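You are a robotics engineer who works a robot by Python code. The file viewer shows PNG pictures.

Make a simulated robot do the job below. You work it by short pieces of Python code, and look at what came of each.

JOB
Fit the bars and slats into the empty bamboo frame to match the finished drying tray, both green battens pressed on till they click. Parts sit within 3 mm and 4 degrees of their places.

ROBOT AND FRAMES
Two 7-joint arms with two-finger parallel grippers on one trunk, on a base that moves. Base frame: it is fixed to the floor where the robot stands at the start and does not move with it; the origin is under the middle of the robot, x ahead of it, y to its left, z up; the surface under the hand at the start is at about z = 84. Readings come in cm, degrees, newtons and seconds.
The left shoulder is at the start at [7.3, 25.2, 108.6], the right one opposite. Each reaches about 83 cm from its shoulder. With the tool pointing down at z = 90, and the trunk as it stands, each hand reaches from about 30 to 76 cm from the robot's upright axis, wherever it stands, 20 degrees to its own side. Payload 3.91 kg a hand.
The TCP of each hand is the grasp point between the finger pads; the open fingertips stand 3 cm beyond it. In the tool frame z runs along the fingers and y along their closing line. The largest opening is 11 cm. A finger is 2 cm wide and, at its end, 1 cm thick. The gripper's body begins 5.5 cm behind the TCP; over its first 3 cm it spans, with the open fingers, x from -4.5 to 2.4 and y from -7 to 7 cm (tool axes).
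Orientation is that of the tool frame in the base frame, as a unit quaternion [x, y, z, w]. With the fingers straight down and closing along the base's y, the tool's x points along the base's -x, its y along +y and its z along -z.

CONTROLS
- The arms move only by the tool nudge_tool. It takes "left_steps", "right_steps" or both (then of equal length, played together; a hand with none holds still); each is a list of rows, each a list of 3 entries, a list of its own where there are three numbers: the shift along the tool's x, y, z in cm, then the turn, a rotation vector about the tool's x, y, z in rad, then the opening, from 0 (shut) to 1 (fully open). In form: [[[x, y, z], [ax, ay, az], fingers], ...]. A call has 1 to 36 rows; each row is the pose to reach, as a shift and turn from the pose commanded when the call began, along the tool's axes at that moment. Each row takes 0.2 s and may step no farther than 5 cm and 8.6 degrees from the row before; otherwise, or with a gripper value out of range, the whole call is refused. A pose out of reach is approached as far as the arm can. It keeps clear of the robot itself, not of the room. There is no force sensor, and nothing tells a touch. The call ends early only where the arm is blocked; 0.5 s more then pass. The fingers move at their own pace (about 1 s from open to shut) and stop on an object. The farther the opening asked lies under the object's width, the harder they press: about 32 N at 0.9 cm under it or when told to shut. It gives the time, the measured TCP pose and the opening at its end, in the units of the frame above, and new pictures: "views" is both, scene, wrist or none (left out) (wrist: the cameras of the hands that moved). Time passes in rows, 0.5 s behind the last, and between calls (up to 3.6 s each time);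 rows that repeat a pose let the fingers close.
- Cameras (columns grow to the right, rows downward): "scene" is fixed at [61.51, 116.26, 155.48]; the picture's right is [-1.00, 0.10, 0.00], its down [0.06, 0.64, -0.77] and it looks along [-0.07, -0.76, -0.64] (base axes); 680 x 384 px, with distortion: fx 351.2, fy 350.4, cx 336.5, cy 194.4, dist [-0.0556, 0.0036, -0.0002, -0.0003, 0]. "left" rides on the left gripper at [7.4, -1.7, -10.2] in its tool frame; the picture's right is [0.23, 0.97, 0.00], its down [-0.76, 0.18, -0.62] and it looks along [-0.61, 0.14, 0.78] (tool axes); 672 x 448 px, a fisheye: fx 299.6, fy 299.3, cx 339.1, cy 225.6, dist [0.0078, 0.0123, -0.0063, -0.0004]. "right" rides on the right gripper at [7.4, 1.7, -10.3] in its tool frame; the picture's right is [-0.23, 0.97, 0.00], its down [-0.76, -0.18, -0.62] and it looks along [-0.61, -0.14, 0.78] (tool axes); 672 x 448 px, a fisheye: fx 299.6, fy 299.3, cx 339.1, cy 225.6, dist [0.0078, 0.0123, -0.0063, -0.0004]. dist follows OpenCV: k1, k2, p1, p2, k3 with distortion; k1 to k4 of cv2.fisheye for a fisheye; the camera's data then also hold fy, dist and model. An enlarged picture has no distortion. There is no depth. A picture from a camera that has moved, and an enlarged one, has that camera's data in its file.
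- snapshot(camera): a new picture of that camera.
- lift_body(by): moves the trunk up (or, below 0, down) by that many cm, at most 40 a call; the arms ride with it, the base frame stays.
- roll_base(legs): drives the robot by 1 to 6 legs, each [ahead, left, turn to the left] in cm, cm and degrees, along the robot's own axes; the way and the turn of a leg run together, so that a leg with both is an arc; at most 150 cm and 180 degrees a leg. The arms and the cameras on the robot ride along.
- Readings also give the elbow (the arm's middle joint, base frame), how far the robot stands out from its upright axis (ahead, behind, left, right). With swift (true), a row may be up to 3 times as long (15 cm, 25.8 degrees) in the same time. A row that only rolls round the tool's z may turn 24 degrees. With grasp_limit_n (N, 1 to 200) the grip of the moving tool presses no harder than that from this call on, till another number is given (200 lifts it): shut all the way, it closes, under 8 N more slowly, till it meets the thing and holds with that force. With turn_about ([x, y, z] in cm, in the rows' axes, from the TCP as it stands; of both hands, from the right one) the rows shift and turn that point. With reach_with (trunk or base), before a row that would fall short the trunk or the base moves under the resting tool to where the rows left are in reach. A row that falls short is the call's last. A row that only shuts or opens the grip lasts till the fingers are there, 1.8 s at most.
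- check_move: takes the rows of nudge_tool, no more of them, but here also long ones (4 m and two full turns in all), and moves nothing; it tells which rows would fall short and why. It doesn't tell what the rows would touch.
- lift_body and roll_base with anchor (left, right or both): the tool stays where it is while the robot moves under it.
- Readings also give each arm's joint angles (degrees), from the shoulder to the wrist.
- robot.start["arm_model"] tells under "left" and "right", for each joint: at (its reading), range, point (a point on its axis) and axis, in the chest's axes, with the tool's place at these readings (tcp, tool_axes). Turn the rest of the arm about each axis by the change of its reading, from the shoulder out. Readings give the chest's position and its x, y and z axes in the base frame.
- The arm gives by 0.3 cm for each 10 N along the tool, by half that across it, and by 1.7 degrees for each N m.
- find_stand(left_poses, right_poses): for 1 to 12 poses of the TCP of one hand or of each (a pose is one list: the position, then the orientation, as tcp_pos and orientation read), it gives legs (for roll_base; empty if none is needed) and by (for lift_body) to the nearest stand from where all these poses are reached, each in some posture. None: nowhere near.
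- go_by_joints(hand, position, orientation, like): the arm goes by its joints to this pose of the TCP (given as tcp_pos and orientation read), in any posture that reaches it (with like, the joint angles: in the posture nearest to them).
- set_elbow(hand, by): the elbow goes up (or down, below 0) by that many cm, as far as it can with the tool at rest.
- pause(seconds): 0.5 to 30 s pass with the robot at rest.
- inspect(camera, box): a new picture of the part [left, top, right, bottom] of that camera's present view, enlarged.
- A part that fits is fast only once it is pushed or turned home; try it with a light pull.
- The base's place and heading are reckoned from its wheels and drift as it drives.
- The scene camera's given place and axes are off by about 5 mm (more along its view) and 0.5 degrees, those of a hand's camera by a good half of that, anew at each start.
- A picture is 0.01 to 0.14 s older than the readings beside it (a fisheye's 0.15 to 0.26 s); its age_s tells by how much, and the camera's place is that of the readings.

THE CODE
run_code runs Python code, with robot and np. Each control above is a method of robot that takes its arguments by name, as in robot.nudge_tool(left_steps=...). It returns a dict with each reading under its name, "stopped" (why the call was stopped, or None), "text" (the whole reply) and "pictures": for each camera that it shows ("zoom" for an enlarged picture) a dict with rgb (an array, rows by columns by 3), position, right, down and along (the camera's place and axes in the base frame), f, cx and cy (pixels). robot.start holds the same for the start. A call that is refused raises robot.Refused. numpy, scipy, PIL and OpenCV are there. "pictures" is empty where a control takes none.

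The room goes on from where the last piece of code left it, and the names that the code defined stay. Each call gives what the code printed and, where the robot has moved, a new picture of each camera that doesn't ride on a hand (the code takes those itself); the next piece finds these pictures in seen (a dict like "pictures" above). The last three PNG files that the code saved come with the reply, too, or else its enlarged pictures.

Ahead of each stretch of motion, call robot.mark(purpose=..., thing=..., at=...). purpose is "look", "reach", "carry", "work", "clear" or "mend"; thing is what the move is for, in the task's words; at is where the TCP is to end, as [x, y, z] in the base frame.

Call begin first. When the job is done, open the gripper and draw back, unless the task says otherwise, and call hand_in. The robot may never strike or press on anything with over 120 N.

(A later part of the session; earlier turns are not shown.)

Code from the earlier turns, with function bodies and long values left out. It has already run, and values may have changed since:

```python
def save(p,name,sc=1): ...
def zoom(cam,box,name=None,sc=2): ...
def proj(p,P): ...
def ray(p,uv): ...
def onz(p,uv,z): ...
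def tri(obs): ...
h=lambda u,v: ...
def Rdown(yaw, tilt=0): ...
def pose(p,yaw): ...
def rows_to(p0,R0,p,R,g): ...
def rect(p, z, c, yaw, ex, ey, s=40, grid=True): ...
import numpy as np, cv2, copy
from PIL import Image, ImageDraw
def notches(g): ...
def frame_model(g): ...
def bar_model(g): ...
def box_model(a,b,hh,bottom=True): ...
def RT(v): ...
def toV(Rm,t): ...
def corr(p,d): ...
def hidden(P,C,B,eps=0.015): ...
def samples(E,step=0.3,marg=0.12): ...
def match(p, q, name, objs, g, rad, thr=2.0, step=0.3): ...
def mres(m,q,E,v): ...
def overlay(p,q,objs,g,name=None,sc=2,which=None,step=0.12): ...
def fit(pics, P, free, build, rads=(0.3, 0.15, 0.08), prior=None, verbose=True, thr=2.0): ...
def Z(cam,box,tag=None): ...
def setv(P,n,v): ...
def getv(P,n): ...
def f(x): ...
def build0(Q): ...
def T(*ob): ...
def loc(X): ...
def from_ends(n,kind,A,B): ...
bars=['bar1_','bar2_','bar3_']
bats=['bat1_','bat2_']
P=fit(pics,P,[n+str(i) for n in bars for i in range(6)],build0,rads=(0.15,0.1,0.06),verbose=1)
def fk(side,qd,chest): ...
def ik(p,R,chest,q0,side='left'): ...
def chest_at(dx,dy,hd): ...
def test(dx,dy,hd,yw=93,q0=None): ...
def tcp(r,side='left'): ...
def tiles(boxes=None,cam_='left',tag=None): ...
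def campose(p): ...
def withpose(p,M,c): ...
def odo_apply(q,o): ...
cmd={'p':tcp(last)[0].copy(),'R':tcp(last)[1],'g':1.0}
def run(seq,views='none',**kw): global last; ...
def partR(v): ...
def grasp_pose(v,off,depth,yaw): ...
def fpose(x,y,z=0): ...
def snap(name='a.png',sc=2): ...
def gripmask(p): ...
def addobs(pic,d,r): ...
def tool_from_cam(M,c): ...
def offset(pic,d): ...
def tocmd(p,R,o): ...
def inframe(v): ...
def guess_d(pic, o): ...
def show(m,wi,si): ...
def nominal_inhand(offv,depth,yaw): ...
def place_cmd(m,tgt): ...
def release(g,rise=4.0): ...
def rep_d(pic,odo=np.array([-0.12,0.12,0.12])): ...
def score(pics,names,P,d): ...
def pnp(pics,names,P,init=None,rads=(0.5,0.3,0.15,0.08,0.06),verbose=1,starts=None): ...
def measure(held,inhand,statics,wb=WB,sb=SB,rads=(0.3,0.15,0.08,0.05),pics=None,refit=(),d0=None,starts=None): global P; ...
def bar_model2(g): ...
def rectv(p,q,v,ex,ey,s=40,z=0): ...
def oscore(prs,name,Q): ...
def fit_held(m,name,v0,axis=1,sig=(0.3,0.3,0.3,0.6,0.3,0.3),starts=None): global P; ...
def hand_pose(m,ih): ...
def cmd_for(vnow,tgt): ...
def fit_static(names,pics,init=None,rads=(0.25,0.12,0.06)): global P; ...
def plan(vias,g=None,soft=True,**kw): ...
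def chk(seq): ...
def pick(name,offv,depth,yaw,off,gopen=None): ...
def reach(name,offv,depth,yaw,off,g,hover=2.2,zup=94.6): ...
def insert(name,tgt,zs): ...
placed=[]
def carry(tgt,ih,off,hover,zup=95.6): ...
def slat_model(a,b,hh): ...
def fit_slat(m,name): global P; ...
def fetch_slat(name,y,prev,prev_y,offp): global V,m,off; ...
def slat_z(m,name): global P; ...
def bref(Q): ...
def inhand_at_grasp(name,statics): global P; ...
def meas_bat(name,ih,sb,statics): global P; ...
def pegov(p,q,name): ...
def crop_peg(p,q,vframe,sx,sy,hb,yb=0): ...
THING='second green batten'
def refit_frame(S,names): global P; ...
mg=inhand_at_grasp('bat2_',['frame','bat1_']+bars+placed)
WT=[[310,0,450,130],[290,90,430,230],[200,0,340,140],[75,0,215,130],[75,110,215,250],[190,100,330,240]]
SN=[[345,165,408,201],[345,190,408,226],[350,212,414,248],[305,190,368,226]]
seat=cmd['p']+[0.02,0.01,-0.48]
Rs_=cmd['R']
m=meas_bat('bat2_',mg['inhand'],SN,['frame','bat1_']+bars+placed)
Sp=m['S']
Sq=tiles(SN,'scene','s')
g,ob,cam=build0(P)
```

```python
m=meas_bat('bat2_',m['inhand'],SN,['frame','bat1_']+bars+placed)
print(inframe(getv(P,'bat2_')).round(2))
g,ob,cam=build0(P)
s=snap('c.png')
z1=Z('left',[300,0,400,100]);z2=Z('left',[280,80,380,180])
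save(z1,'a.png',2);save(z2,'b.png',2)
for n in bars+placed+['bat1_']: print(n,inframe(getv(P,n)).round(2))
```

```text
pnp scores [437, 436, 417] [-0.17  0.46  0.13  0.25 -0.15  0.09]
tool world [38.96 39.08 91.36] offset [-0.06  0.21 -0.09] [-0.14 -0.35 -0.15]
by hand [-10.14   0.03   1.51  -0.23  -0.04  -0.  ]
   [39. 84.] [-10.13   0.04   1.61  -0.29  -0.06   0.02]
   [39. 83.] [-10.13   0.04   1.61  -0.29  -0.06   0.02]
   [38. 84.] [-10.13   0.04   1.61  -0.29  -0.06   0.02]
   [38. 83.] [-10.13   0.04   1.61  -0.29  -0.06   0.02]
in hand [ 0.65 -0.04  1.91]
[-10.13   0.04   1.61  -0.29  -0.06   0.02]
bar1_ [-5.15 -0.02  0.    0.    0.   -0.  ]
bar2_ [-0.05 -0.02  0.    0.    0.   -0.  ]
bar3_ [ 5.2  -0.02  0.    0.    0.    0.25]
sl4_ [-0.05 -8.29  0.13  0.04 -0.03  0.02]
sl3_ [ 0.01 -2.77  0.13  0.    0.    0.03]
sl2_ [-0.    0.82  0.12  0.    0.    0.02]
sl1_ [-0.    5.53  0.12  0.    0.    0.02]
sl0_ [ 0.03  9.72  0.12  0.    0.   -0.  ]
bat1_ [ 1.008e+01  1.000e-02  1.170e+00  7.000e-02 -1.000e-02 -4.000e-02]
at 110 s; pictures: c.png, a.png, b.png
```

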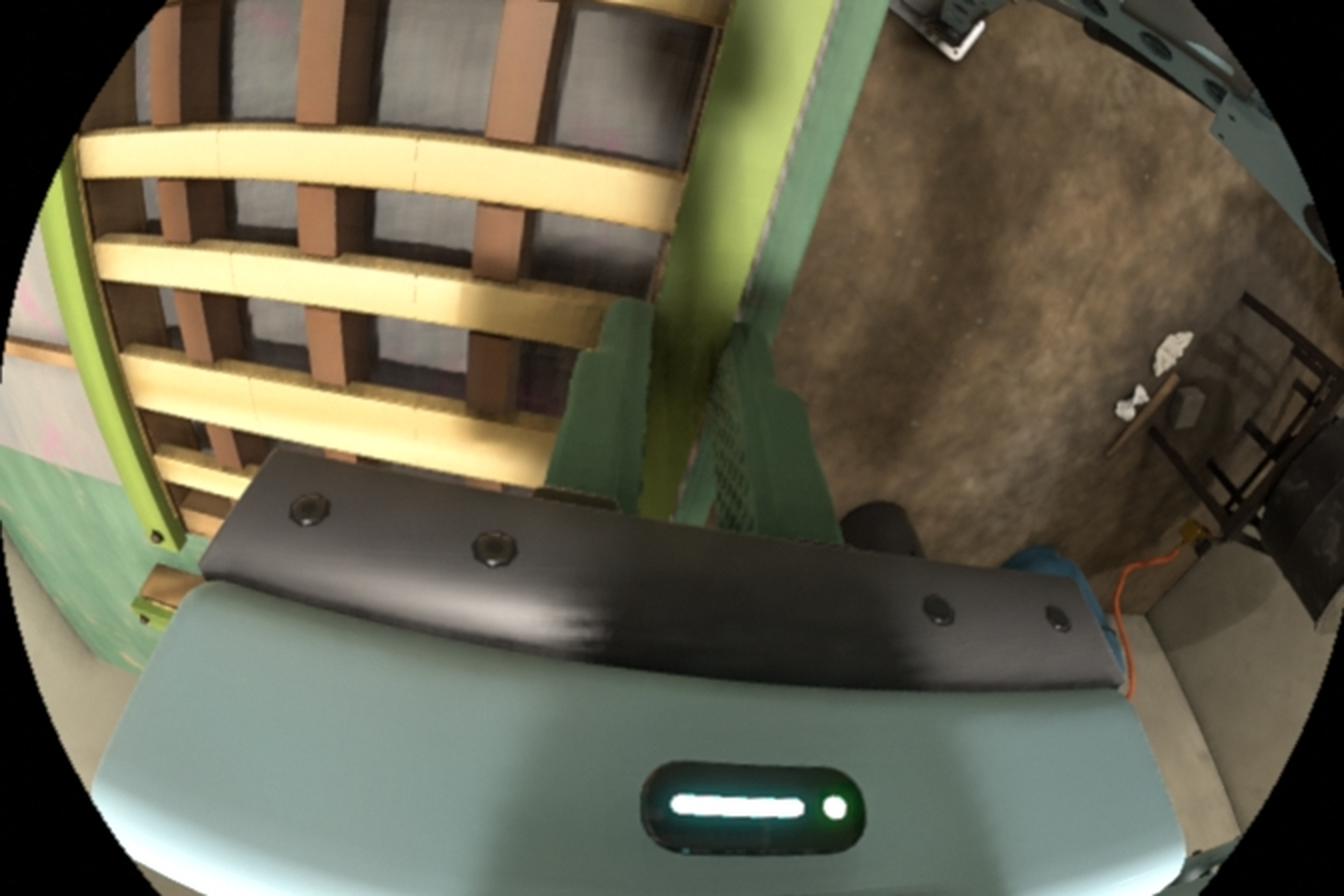

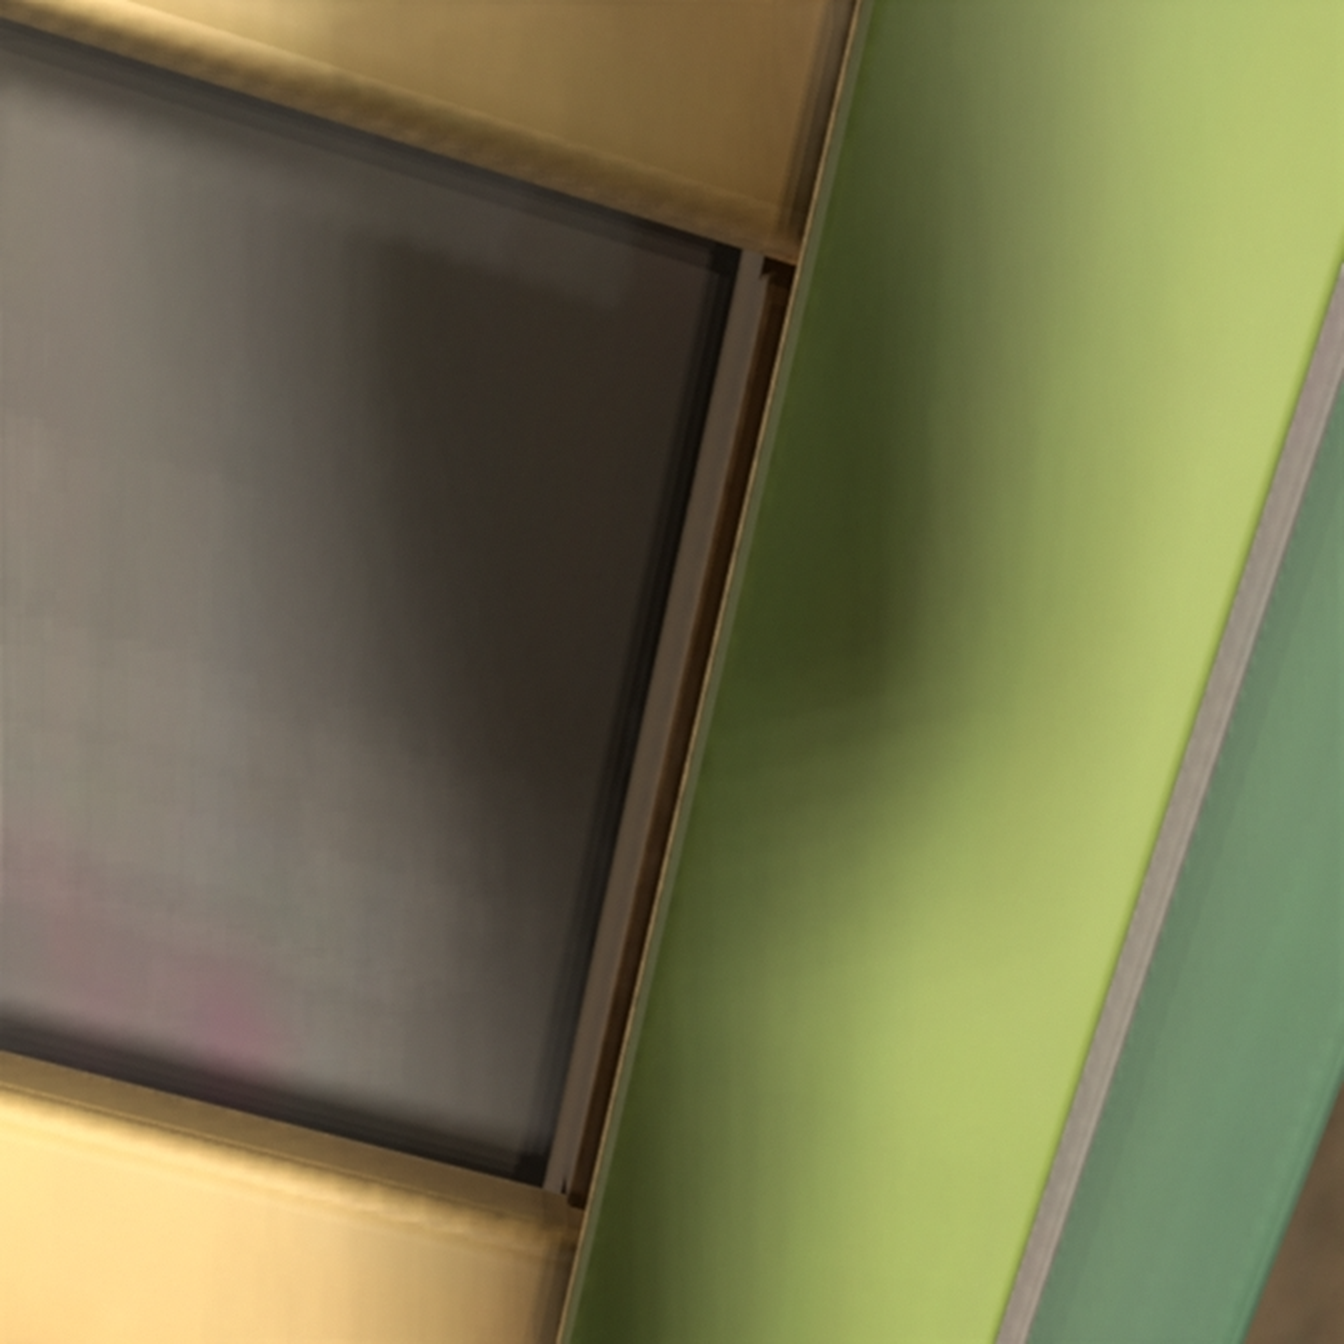

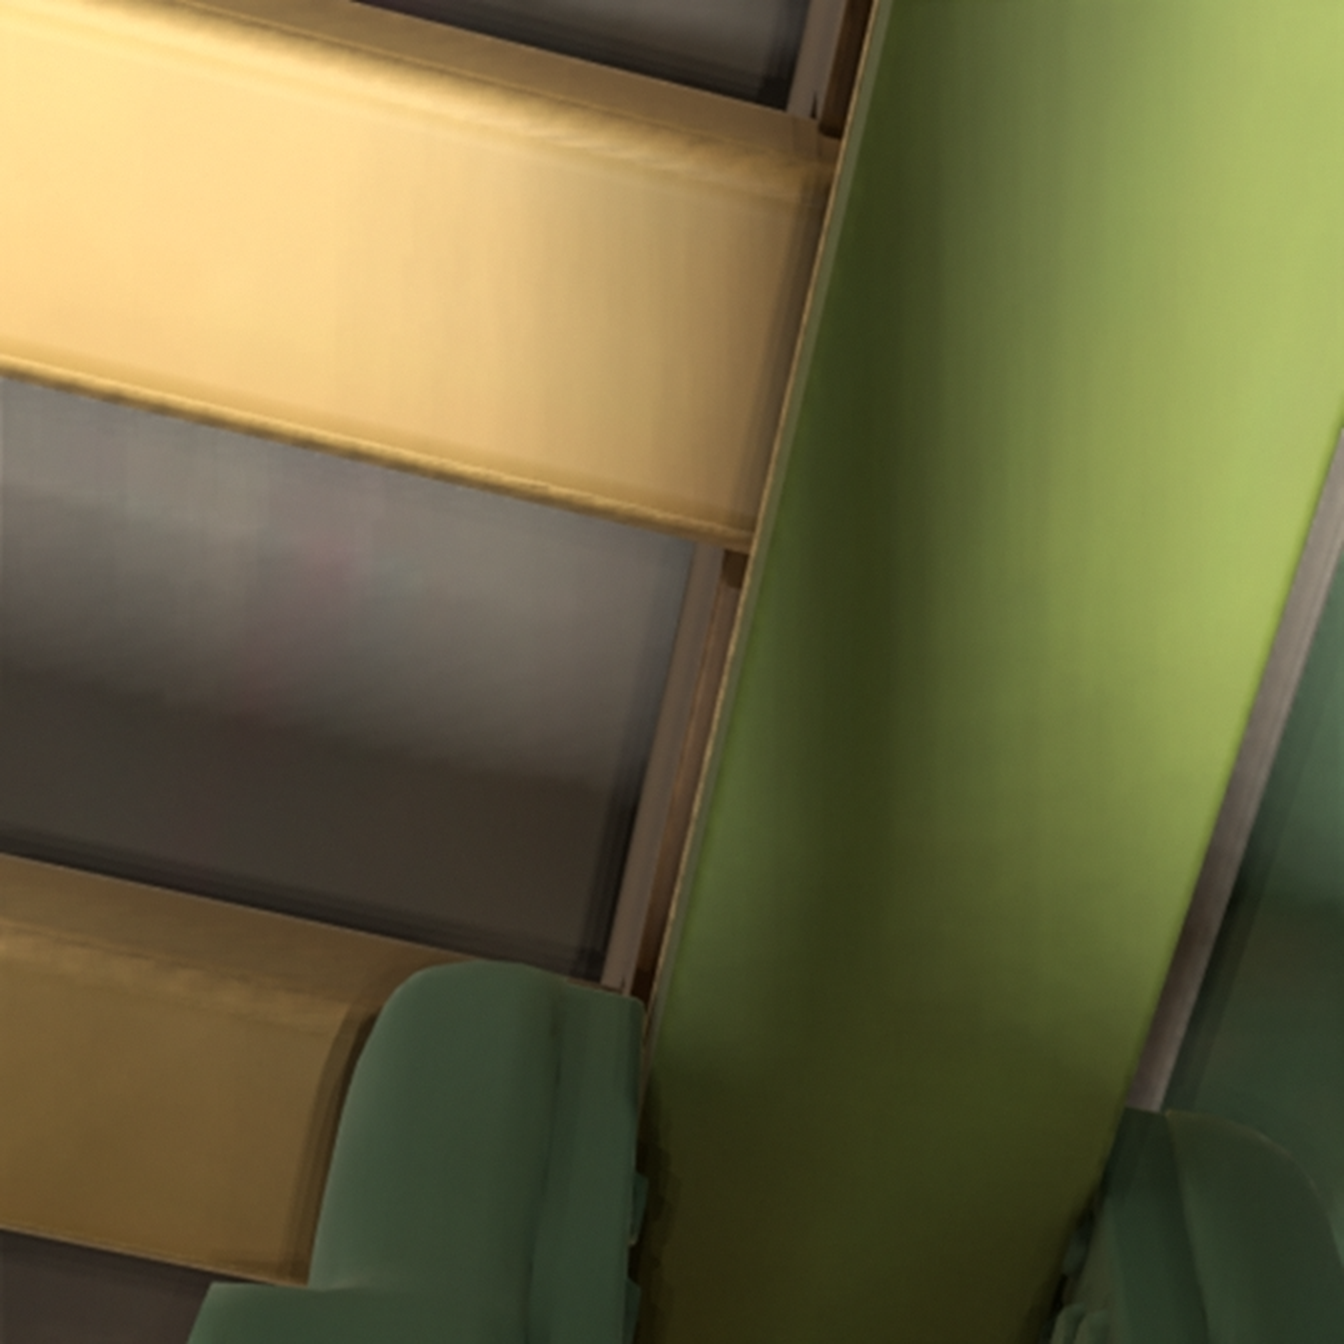

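```python
def edges_row(p,row):
    im=p['rgb'].astype(float)[row-6:row+7];out=[]
    for rr in im:
        gch=rr[:,1]-0.5*(rr[:,0]+rr[:,2])
        gs=np.convolve(gch,np.ones(3)/3,'same');dg=np.gradient(gs)
        out.append(dg)
    return np.array(out)
from scipy import ndimage as ndi
def redge(p,rows):
    res=[]
    for row in rows:
        rr=p['rgb'].astype(float)[row];b=ndi.gaussian_filter1d(rr[:,1]-rr[:,2],1.0);dg=-np.gradient(b)
        x0=int(489-row*0.31);lo,hi=x0-15,x0+15;k=lo+np.argmax(dg[lo:hi]);w=dg[k-3:k+4].clip(0);res.append((w*np.arange(k-3,k+4)).sum()/w.sum())
    return np.array(res)
rows=list(range(20,660,40))
e0=redge(mg['V'][1],rows);e1=redge(m['V'][0],rows)
print(mg['V'][1]['f'],m['V'][0]['f'],e0.round(1),(e1-e0).round(2))
save(Sp[1],'a.png',2);save(Sq[1],'b.png',2)
g,ob,cam=build0(P)
def tipov(p,q,pw,Rw,name):
    im=Image.fromarray(p['rgb']).resize((p['rgb'].shape[1]*2,p['rgb'].shape[0]*2),Image.LANCZOS);dd=ImageDraw.Draw(im)
    for sy in (-1,1):
        for z,col in ((3.0,'red'),):
            pts=np.array([[x,sy*0.88,z] for x in np.linspace(-1,1,15)])@Rw.as_matrix().T+pw
            for u,v in (proj(q,pts)+.5)*2-.5: dd.ellipse([u-1,v-1,u+1,v+1],fill=col)
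    im.save(name)
pw,Rw=tool_from_cam(*campose(corr(m['V'][0],m['d'])))
tipov(Sq[1],cam(Sq[1]),pw,Rw,'b.png')
```

```text
1027.4 1027.4 [483.8 471.2 458.8 446.4 434.  421.4 408.8 396.3 383.7 371.2 358.5 346.1
 333.7 321.2 308.4 296. ] [8.13 7.83 7.36 6.85 6.67 6.2  6.05 5.66 5.35 4.97 4.73 4.27 4.01 3.57
 3.47 2.84]
at 110 s; pictures: a.png, b.png
```

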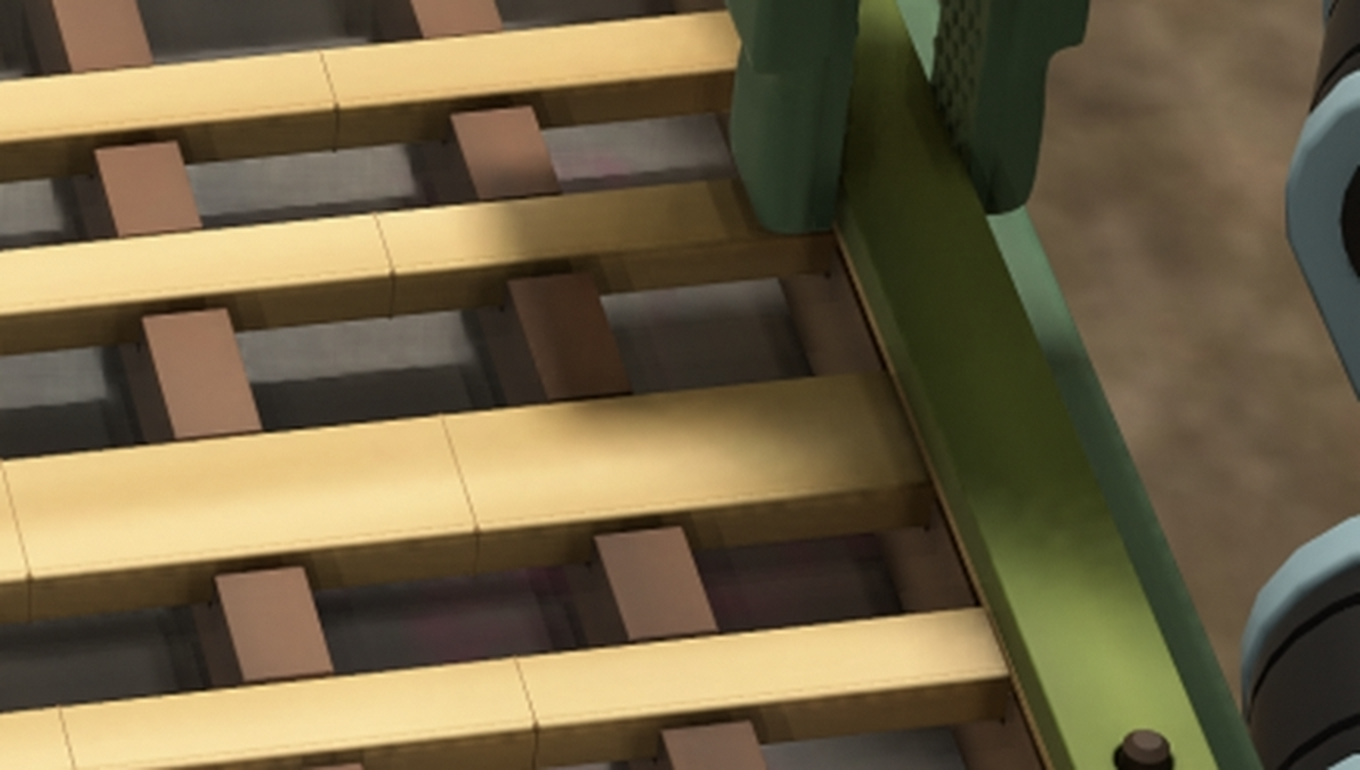

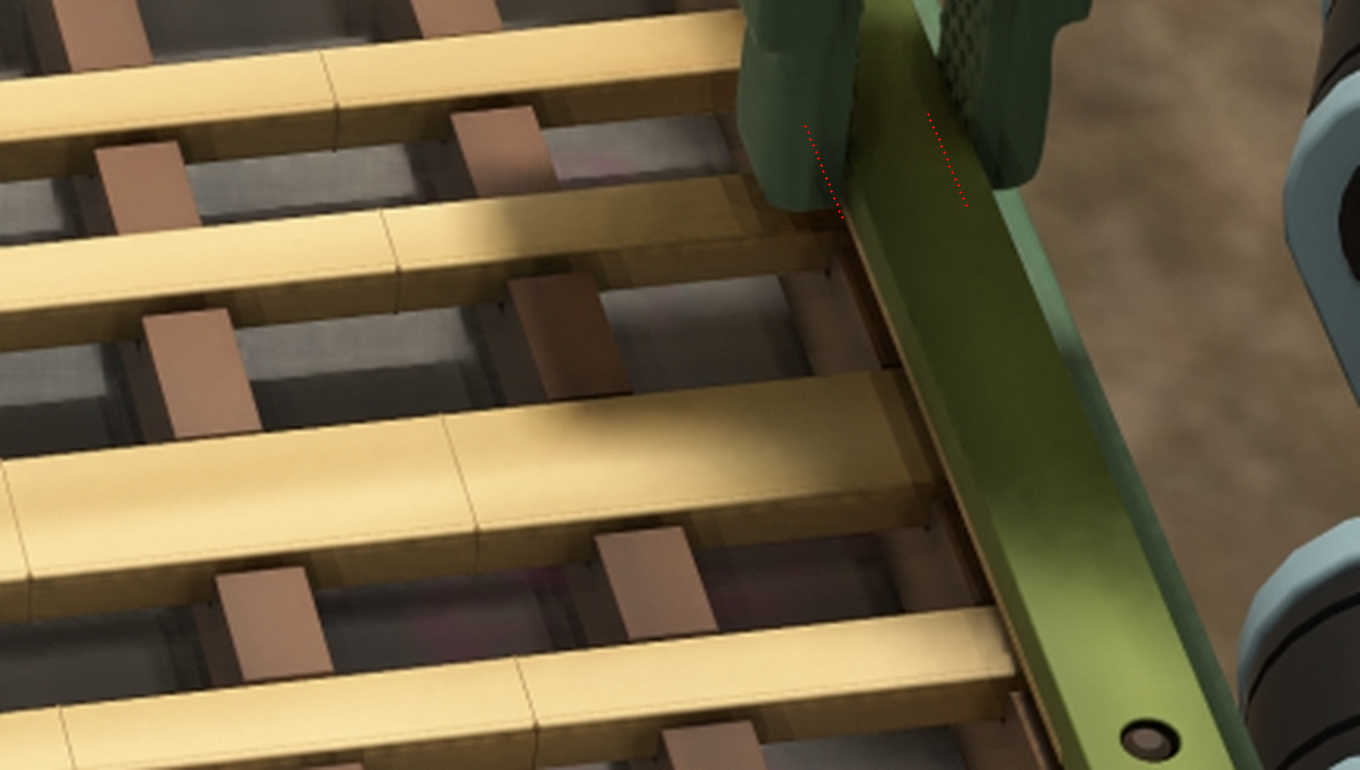

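```python
robot.mark(purpose='mend',thing=THING,at=list(map(float,seat+[0,0,1.9])))
r=run([(seat+[0,0,z],Rs_,0.) for z in (0.7,1.2,1.65,1.85,1.9,1.9)])
ihn=(np.array([0.65,-0.035,1.97]),m['inhand'][1])
m=meas_bat('bat2_',ihn,SN,['frame','bat1_']+bars+placed)
print(inframe(getv(P,'bat2_')).round(2))
g,ob,cam=build0(P)
pegov(m['S'][2],cam(m['S'][2]),'b.png'); pegov(m['S'][1],cam(m['S'][1]),'a.png')
```

```text
rows 6 stopped None | t 111.1 tcp [39.04 38.87 93.  ] err [ 0.02 -0.01  0.02] [ 0.07 -0.24 -0.11] w 1.69 q [-41.0, 61.1, 86.7, 141.0, 94.1, -104.9, 133.8] chest [8.0, -0.74, 109.26]
pnp scores [534, 533, 529] [-0.05  0.63  0.13  0.28 -0.1  -0.1 ]
tool world [38.96 39.12 92.92] offset [-0.06  0.24 -0.06] [-0.17 -0.41 -0.15]
by hand [-10.12   0.07   3.11  -0.32  -0.11   0.02]
   [25. 97.] [-10.12   0.07   3.13  -0.22  -0.1   -0.06]
   [25. 97.] [-10.12   0.07   3.13  -0.22  -0.1   -0.06]
   [25. 97.] [-10.12   0.07   3.13  -0.22  -0.1   -0.06]
   [25. 97.] [-10.12   0.07   3.13  -0.22  -0.1   -0.06]
in hand [ 0.65 -0.04  1.95]
[-10.12   0.07   3.13  -0.22  -0.1   -0.06]
at 111 s; pictures: scene, b.png, a.png
```

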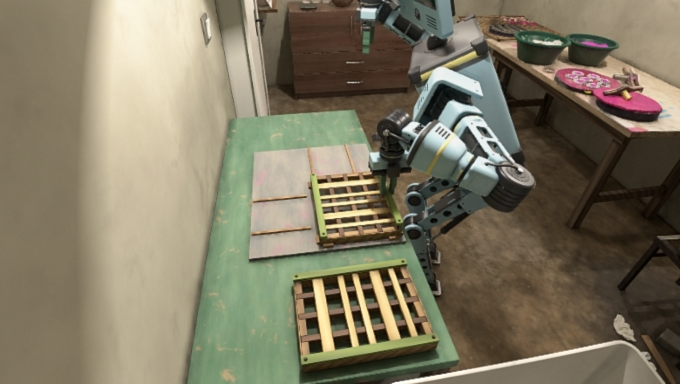

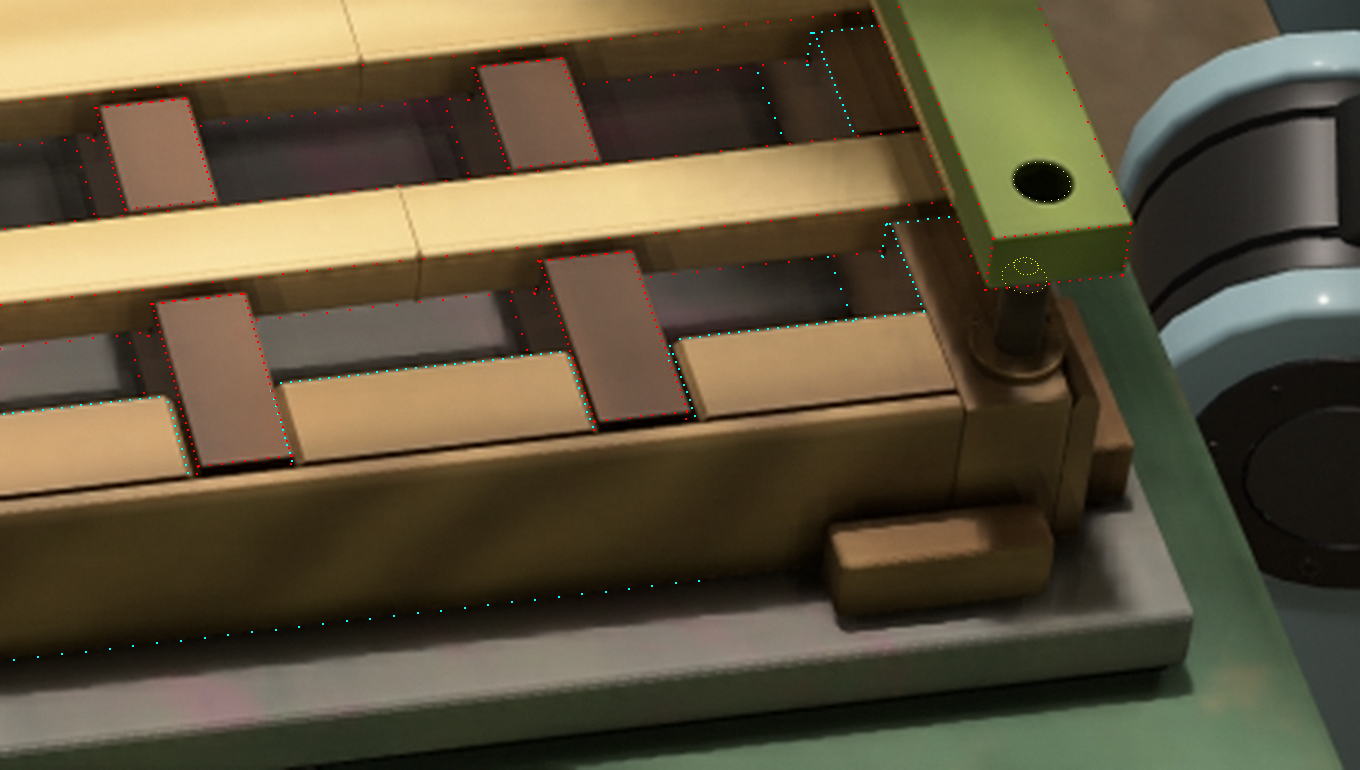

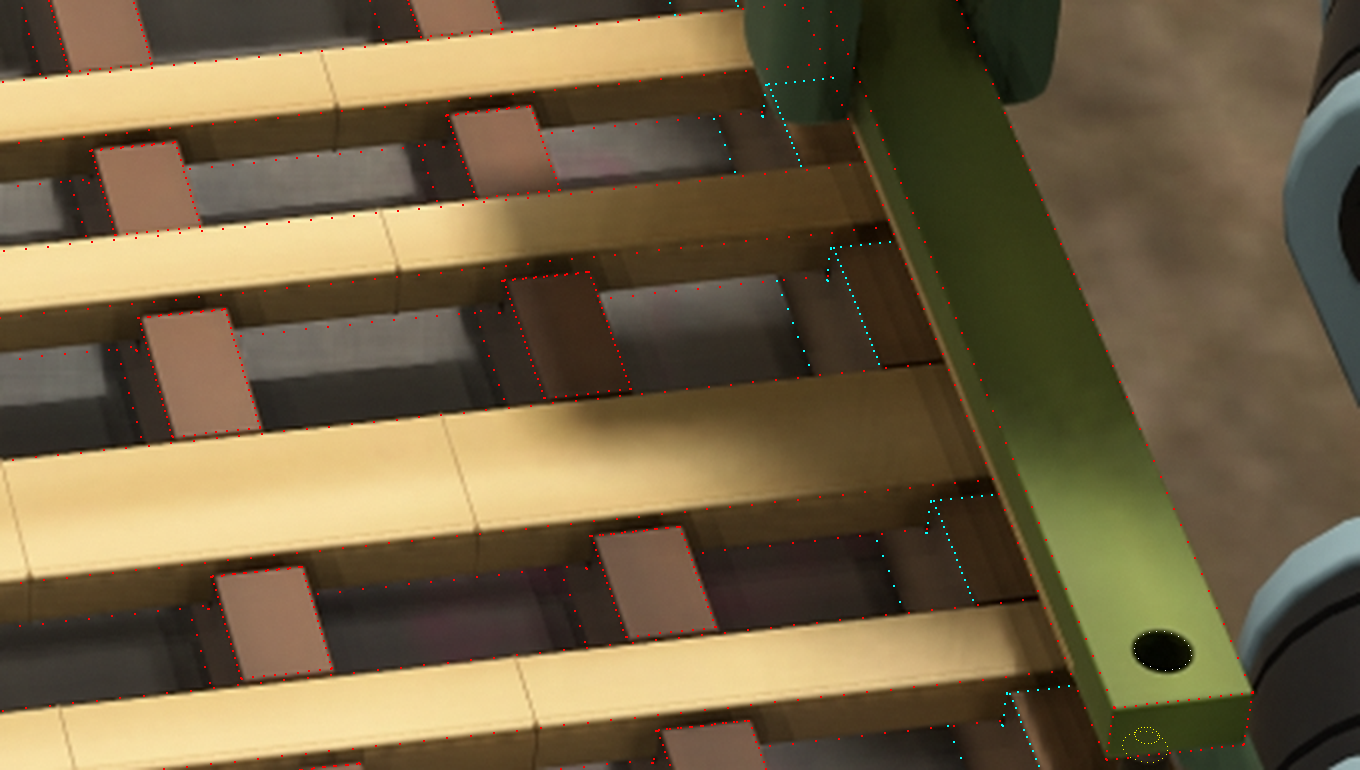

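```python
pp,Rp=cmd_for(getv(P,'bat2_'),fpose(-10.1,0.01,1.2))
robot.mark(purpose='mend',thing=THING,at=list(map(float,pp)))
r=insert('bat2_',fpose(-10.1,0.01,1.2),(0.9,0.74,0.58,0.42,0.26,0.12,0.03,0))
m=meas_bat('bat2_',m['inhand'],SN,['frame','bat1_']+bars+placed)
print(inframe(getv(P,'bat2_')).round(2))
g,ob,cam=build0(P)
pegov(m['S'][2],cam(m['S'][2]),'b.png')
```

```text
delta [ 0.02 -0.06 -1.93] [0.21 0.11 0.06]
rows 8 stopped None | t 113.0 tcp [39.06 38.83 90.99] err [ 0.02  0.02 -0.06] [ 0.03 -0.67 -0.09] w 1.69 q [-42.6, 60.1, 82.5, 141.5, 89.8, -101.0, 133.1] chest [7.96, -0.74, 109.69]
pnp scores [425, 425, 425] [ 0.02  0.72  0.13  0.26 -0.05  0.07]
tool world [39.   39.1  91.08] offset [-0.04  0.29  0.03] [-0.19 -0.75 -0.29]
by hand [-10.07   0.05   1.29  -0.03  -0.34  -0.13]
   [35. 72.] [-10.08   0.05   1.21   0.09  -0.38  -0.11]
   [35. 72.] [-10.08   0.05   1.21   0.09  -0.38  -0.11]
   [35. 72.] [-10.08   0.05   1.21   0.09  -0.38  -0.11]
   [35. 72.] [-10.08   0.05   1.21   0.09  -0.38  -0.11]
in hand [ 0.65 -0.03  2.02]
[-10.08   0.05   1.21   0.09  -0.38  -0.11]
at 113 s; pictures: scene, b.png
```

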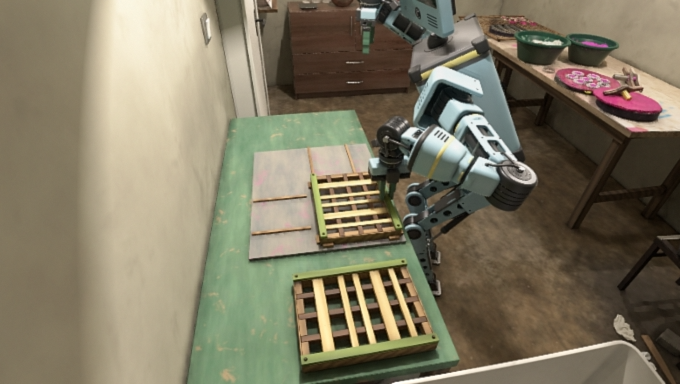

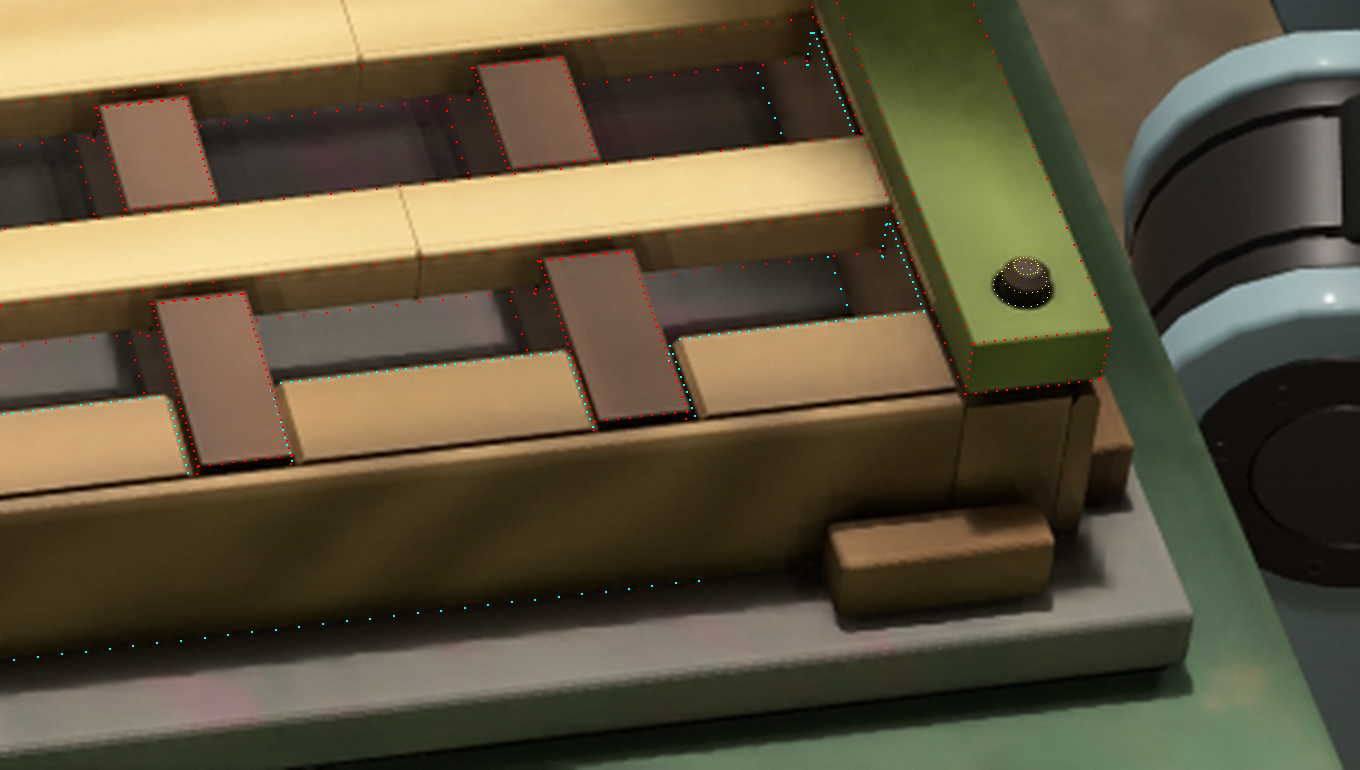

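```python
p0=cmd['p'].copy();R0=cmd['R']
Rf,tf=RT(getv(P,'frame'));ydir=Rf[:,1]
touch=p0+[0,0,1.02]-0.62*ydir
robot.mark(purpose='work',thing=THING,at=list(map(float,touch)))
seq=[(p0,R0,0.24),(p0+[0,0,0.6]-0.15*ydir,R0,0.24),(touch+[0,0,0.3]+0.15*ydir,R0,0.24),(touch+[0,0,0.65],R0,0.24),(touch+[0,0,0.65],R0,0.0)]
r=run(seq)
S0=tiles([[345,175,408,211],[350,212,414,248]],'scene','s')
save(S0[0],'a.png',2);save(S0[1],'b.png',2)
```

```text
rows 5 stopped None | t 114.9 tcp [39.19 38.24 92.72] err [0.12 0.05 0.  ] [ 0.1  -0.26 -0.17] w 0.0 q [-41.4, 62.1, 85.2, 141.7, 93.3, -104.0, 135.5] chest [7.96, -0.75, 109.69]
at 115 s; pictures: scene, a.png, b.png
```

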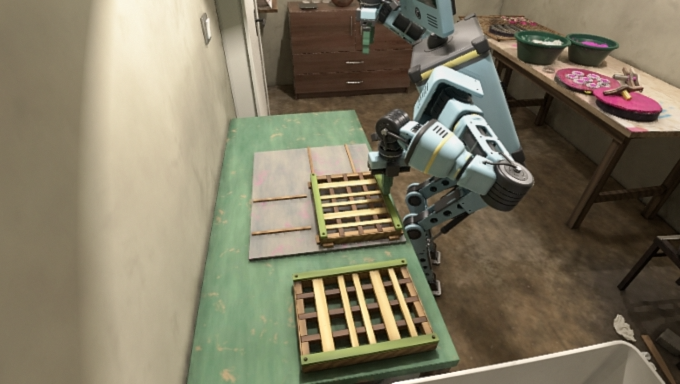

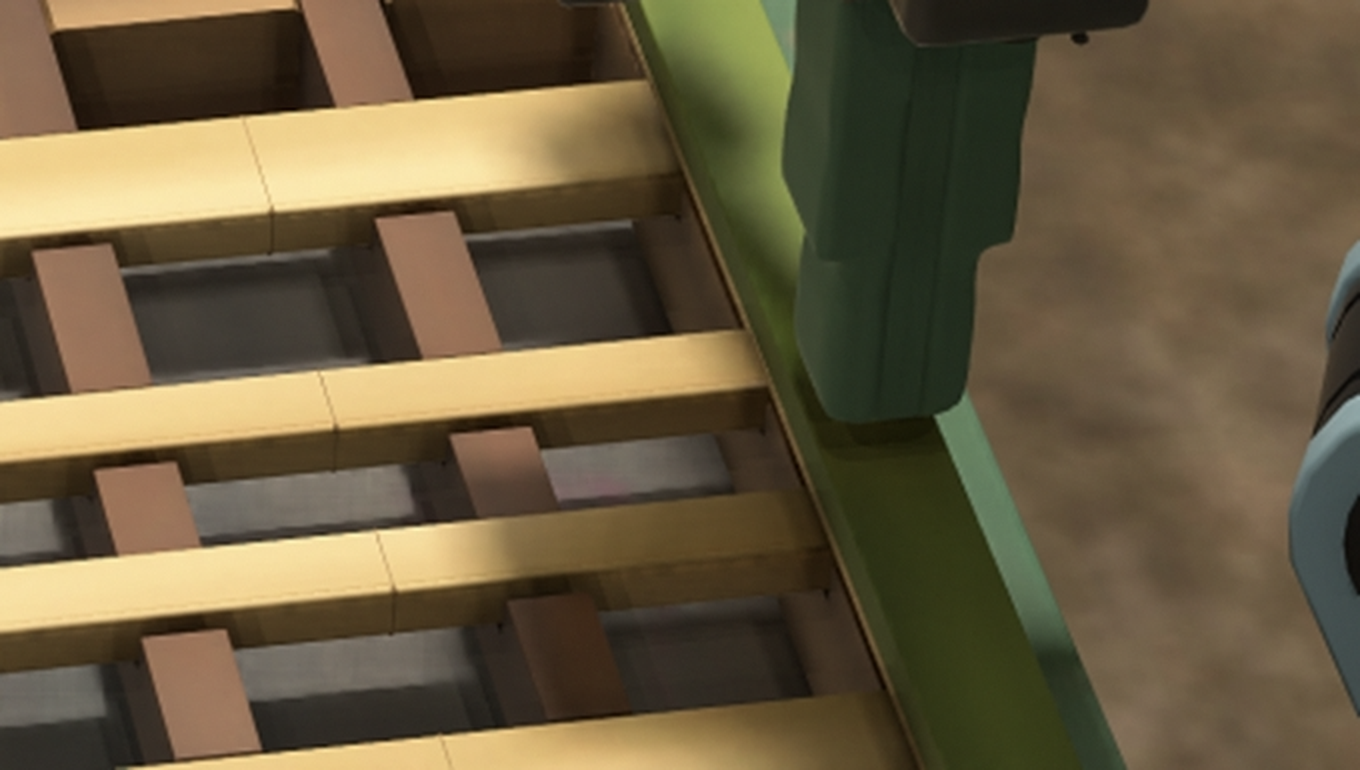

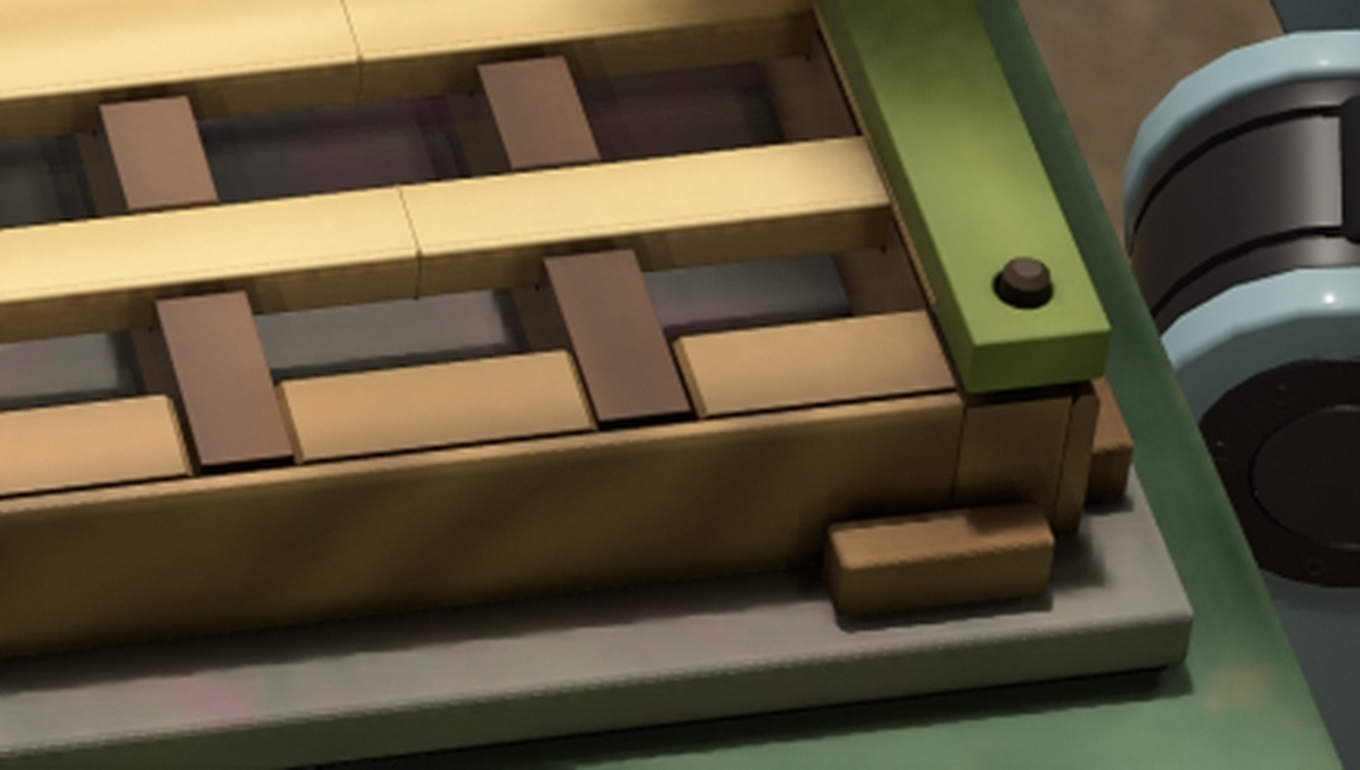

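```python
r=run([(touch+[0,0,z],R0,0.) for z in (0.25,-0.1,-0.45,-0.8,-1.15,-1.45,-1.7,-1.75,-1.75,-1.75)])
print('touch',touch)
S1=tiles([[345,175,408,211],[350,212,414,248]],'scene','s')
save(S1[0],'a.png',2);save(S1[1],'b.png',2)
```

```text
rows 10 stopped None | t 117.0 tcp [39.09 38.18 91.9 ] err [ 0.02 -0.01  1.58] [-0.05 -0.75 -0.17] w 0.0 q [-41.5, 61.5, 83.4, 141.7, 91.4, -102.3, 134.6] chest [7.79, -0.8, 109.64]
touch [39.07308004 38.19424334 92.06847334]
at 117 s; pictures: scene, a.png, b.png
```

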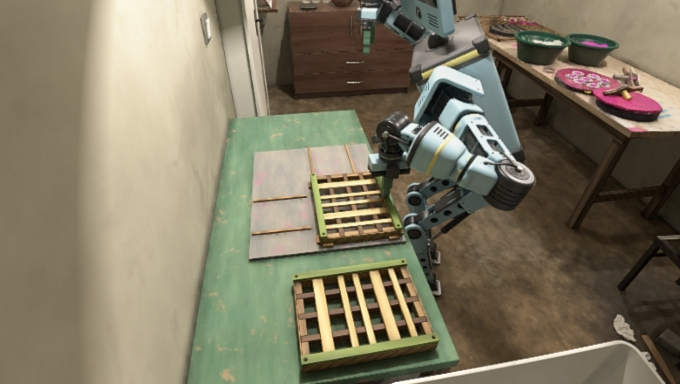

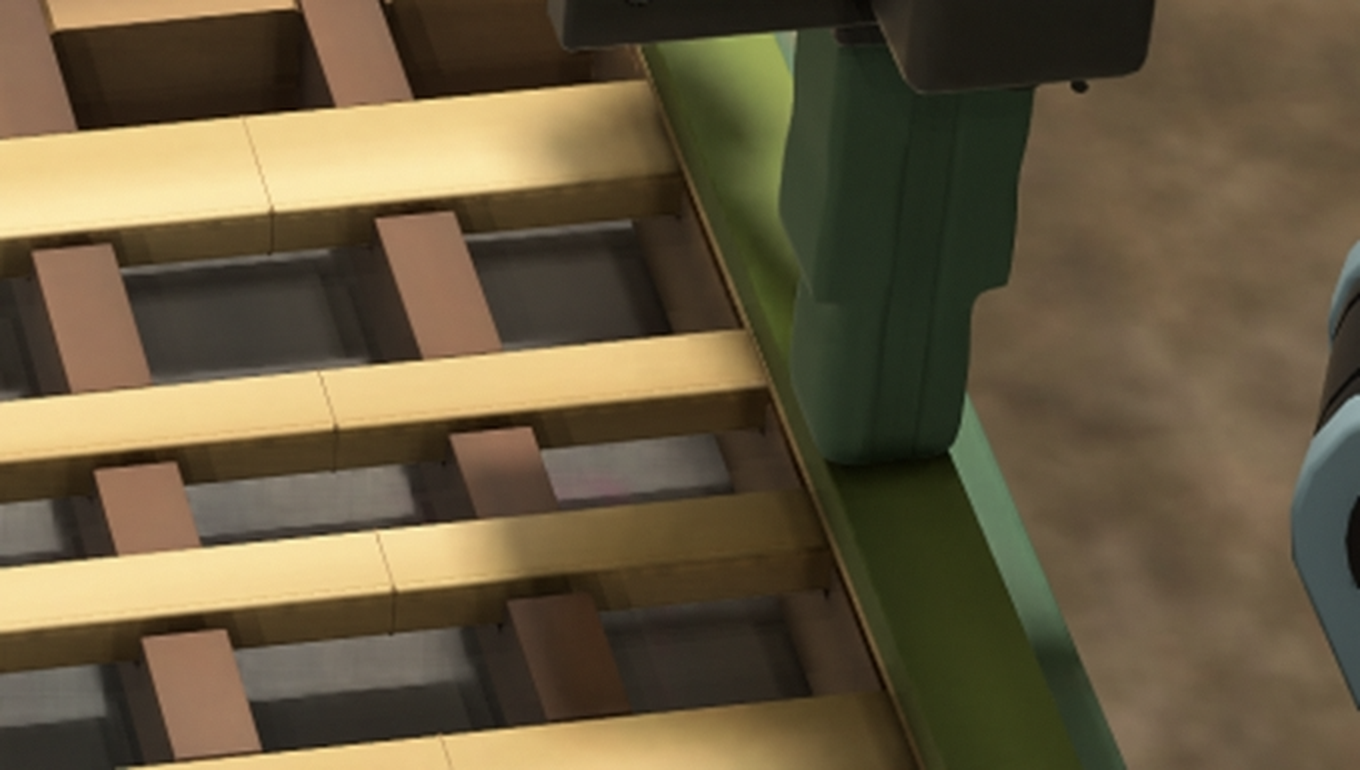

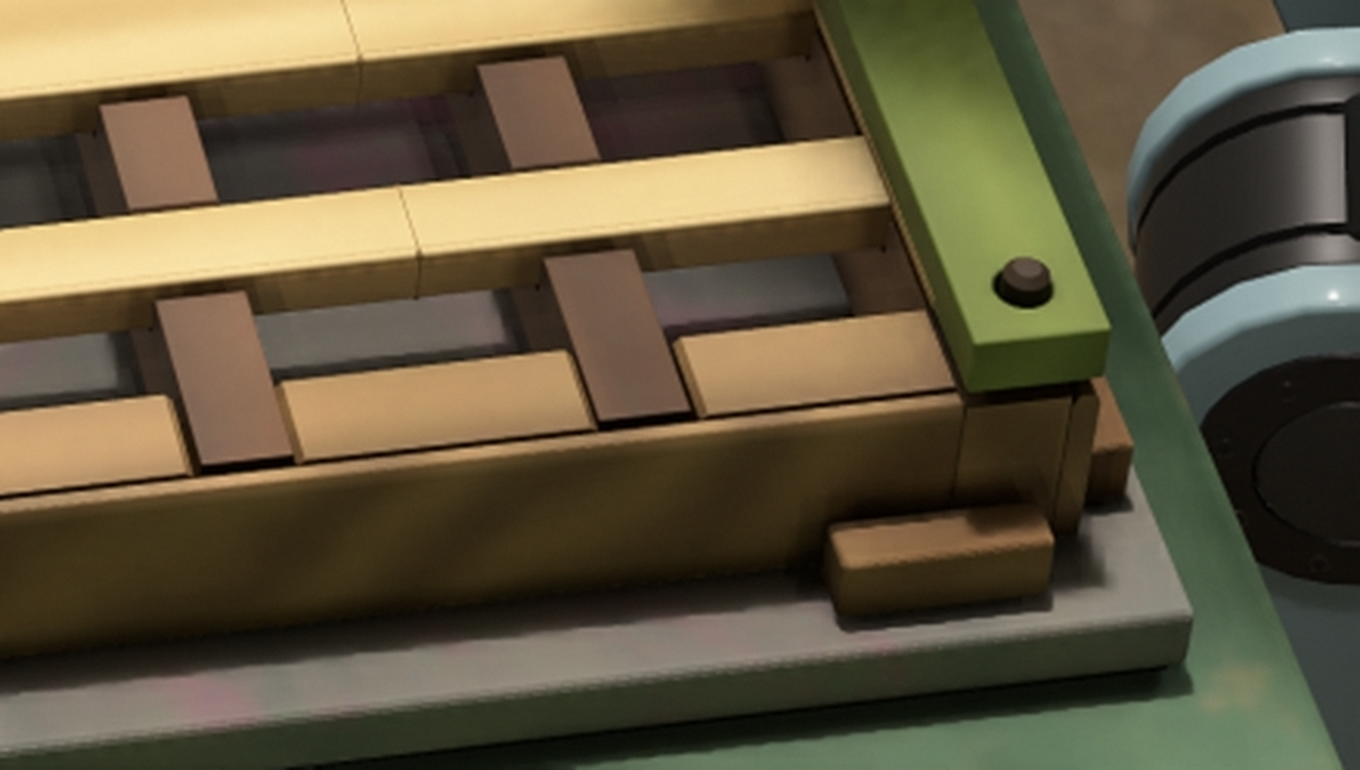

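```python
grip=touch+[-0.03,0,-0.78]
robot.mark(purpose='work',thing=THING,at=list(map(float,grip)))
seq=[(touch+[0,0,-1.0],R0,0.),(touch+[0,0,-0.2],R0,0.),(touch+[0,0,0.35],R0,0.),(touch+[0,0,0.45],R0,0.),(touch+[0,0,0.45],R0,0.25),
     (touch+[-0.02,0,-0.1],R0,0.25),(grip+[0,0,0.15],R0,0.25),(grip,R0,0.25),(grip,R0,0.),(grip,R0,0.)]
r=run(seq)
S2=tiles([[345,175,408,211],[350,212,414,248]],'scene','s');V2=tiles(WT,tag='w')
r=run([(grip+[0,0,z],R0,0.) for z in (0.15,0.32,0.45,0.48,0.48)])
S3=tiles([[345,175,408,211],[350,212,414,248]],'scene','s')
g,ob,cam=build0(P)
save(S2[1],'a.png',2);pegov(S3[1],cam(S3[1]),'b.png');pegov(S3[0],cam(S3[0]),'c.png')
```

```text
rows 10 stopped None | t 119.9 tcp [39.08 38.29 91.29] err [0.04 0.1  0.  ] [ 0.1  -0.26 -0.17] w 1.69 q [-41.4, 61.2, 82.1, 141.9, 90.6, -102.0, 134.5] chest [8.04, -0.64, 109.57]
rows 5 stopped None | t 121.0 tcp [39.17 38.23 91.48] err [ 0.13  0.04 -0.29] [-0.08  0.22 -0.17] w 1.69 q [-41.3, 61.6, 82.5, 141.7, 91.3, -102.7, 134.8] chest [8.07, -0.59, 109.56]
at 121 s; pictures: scene, a.png, b.png, c.png
```

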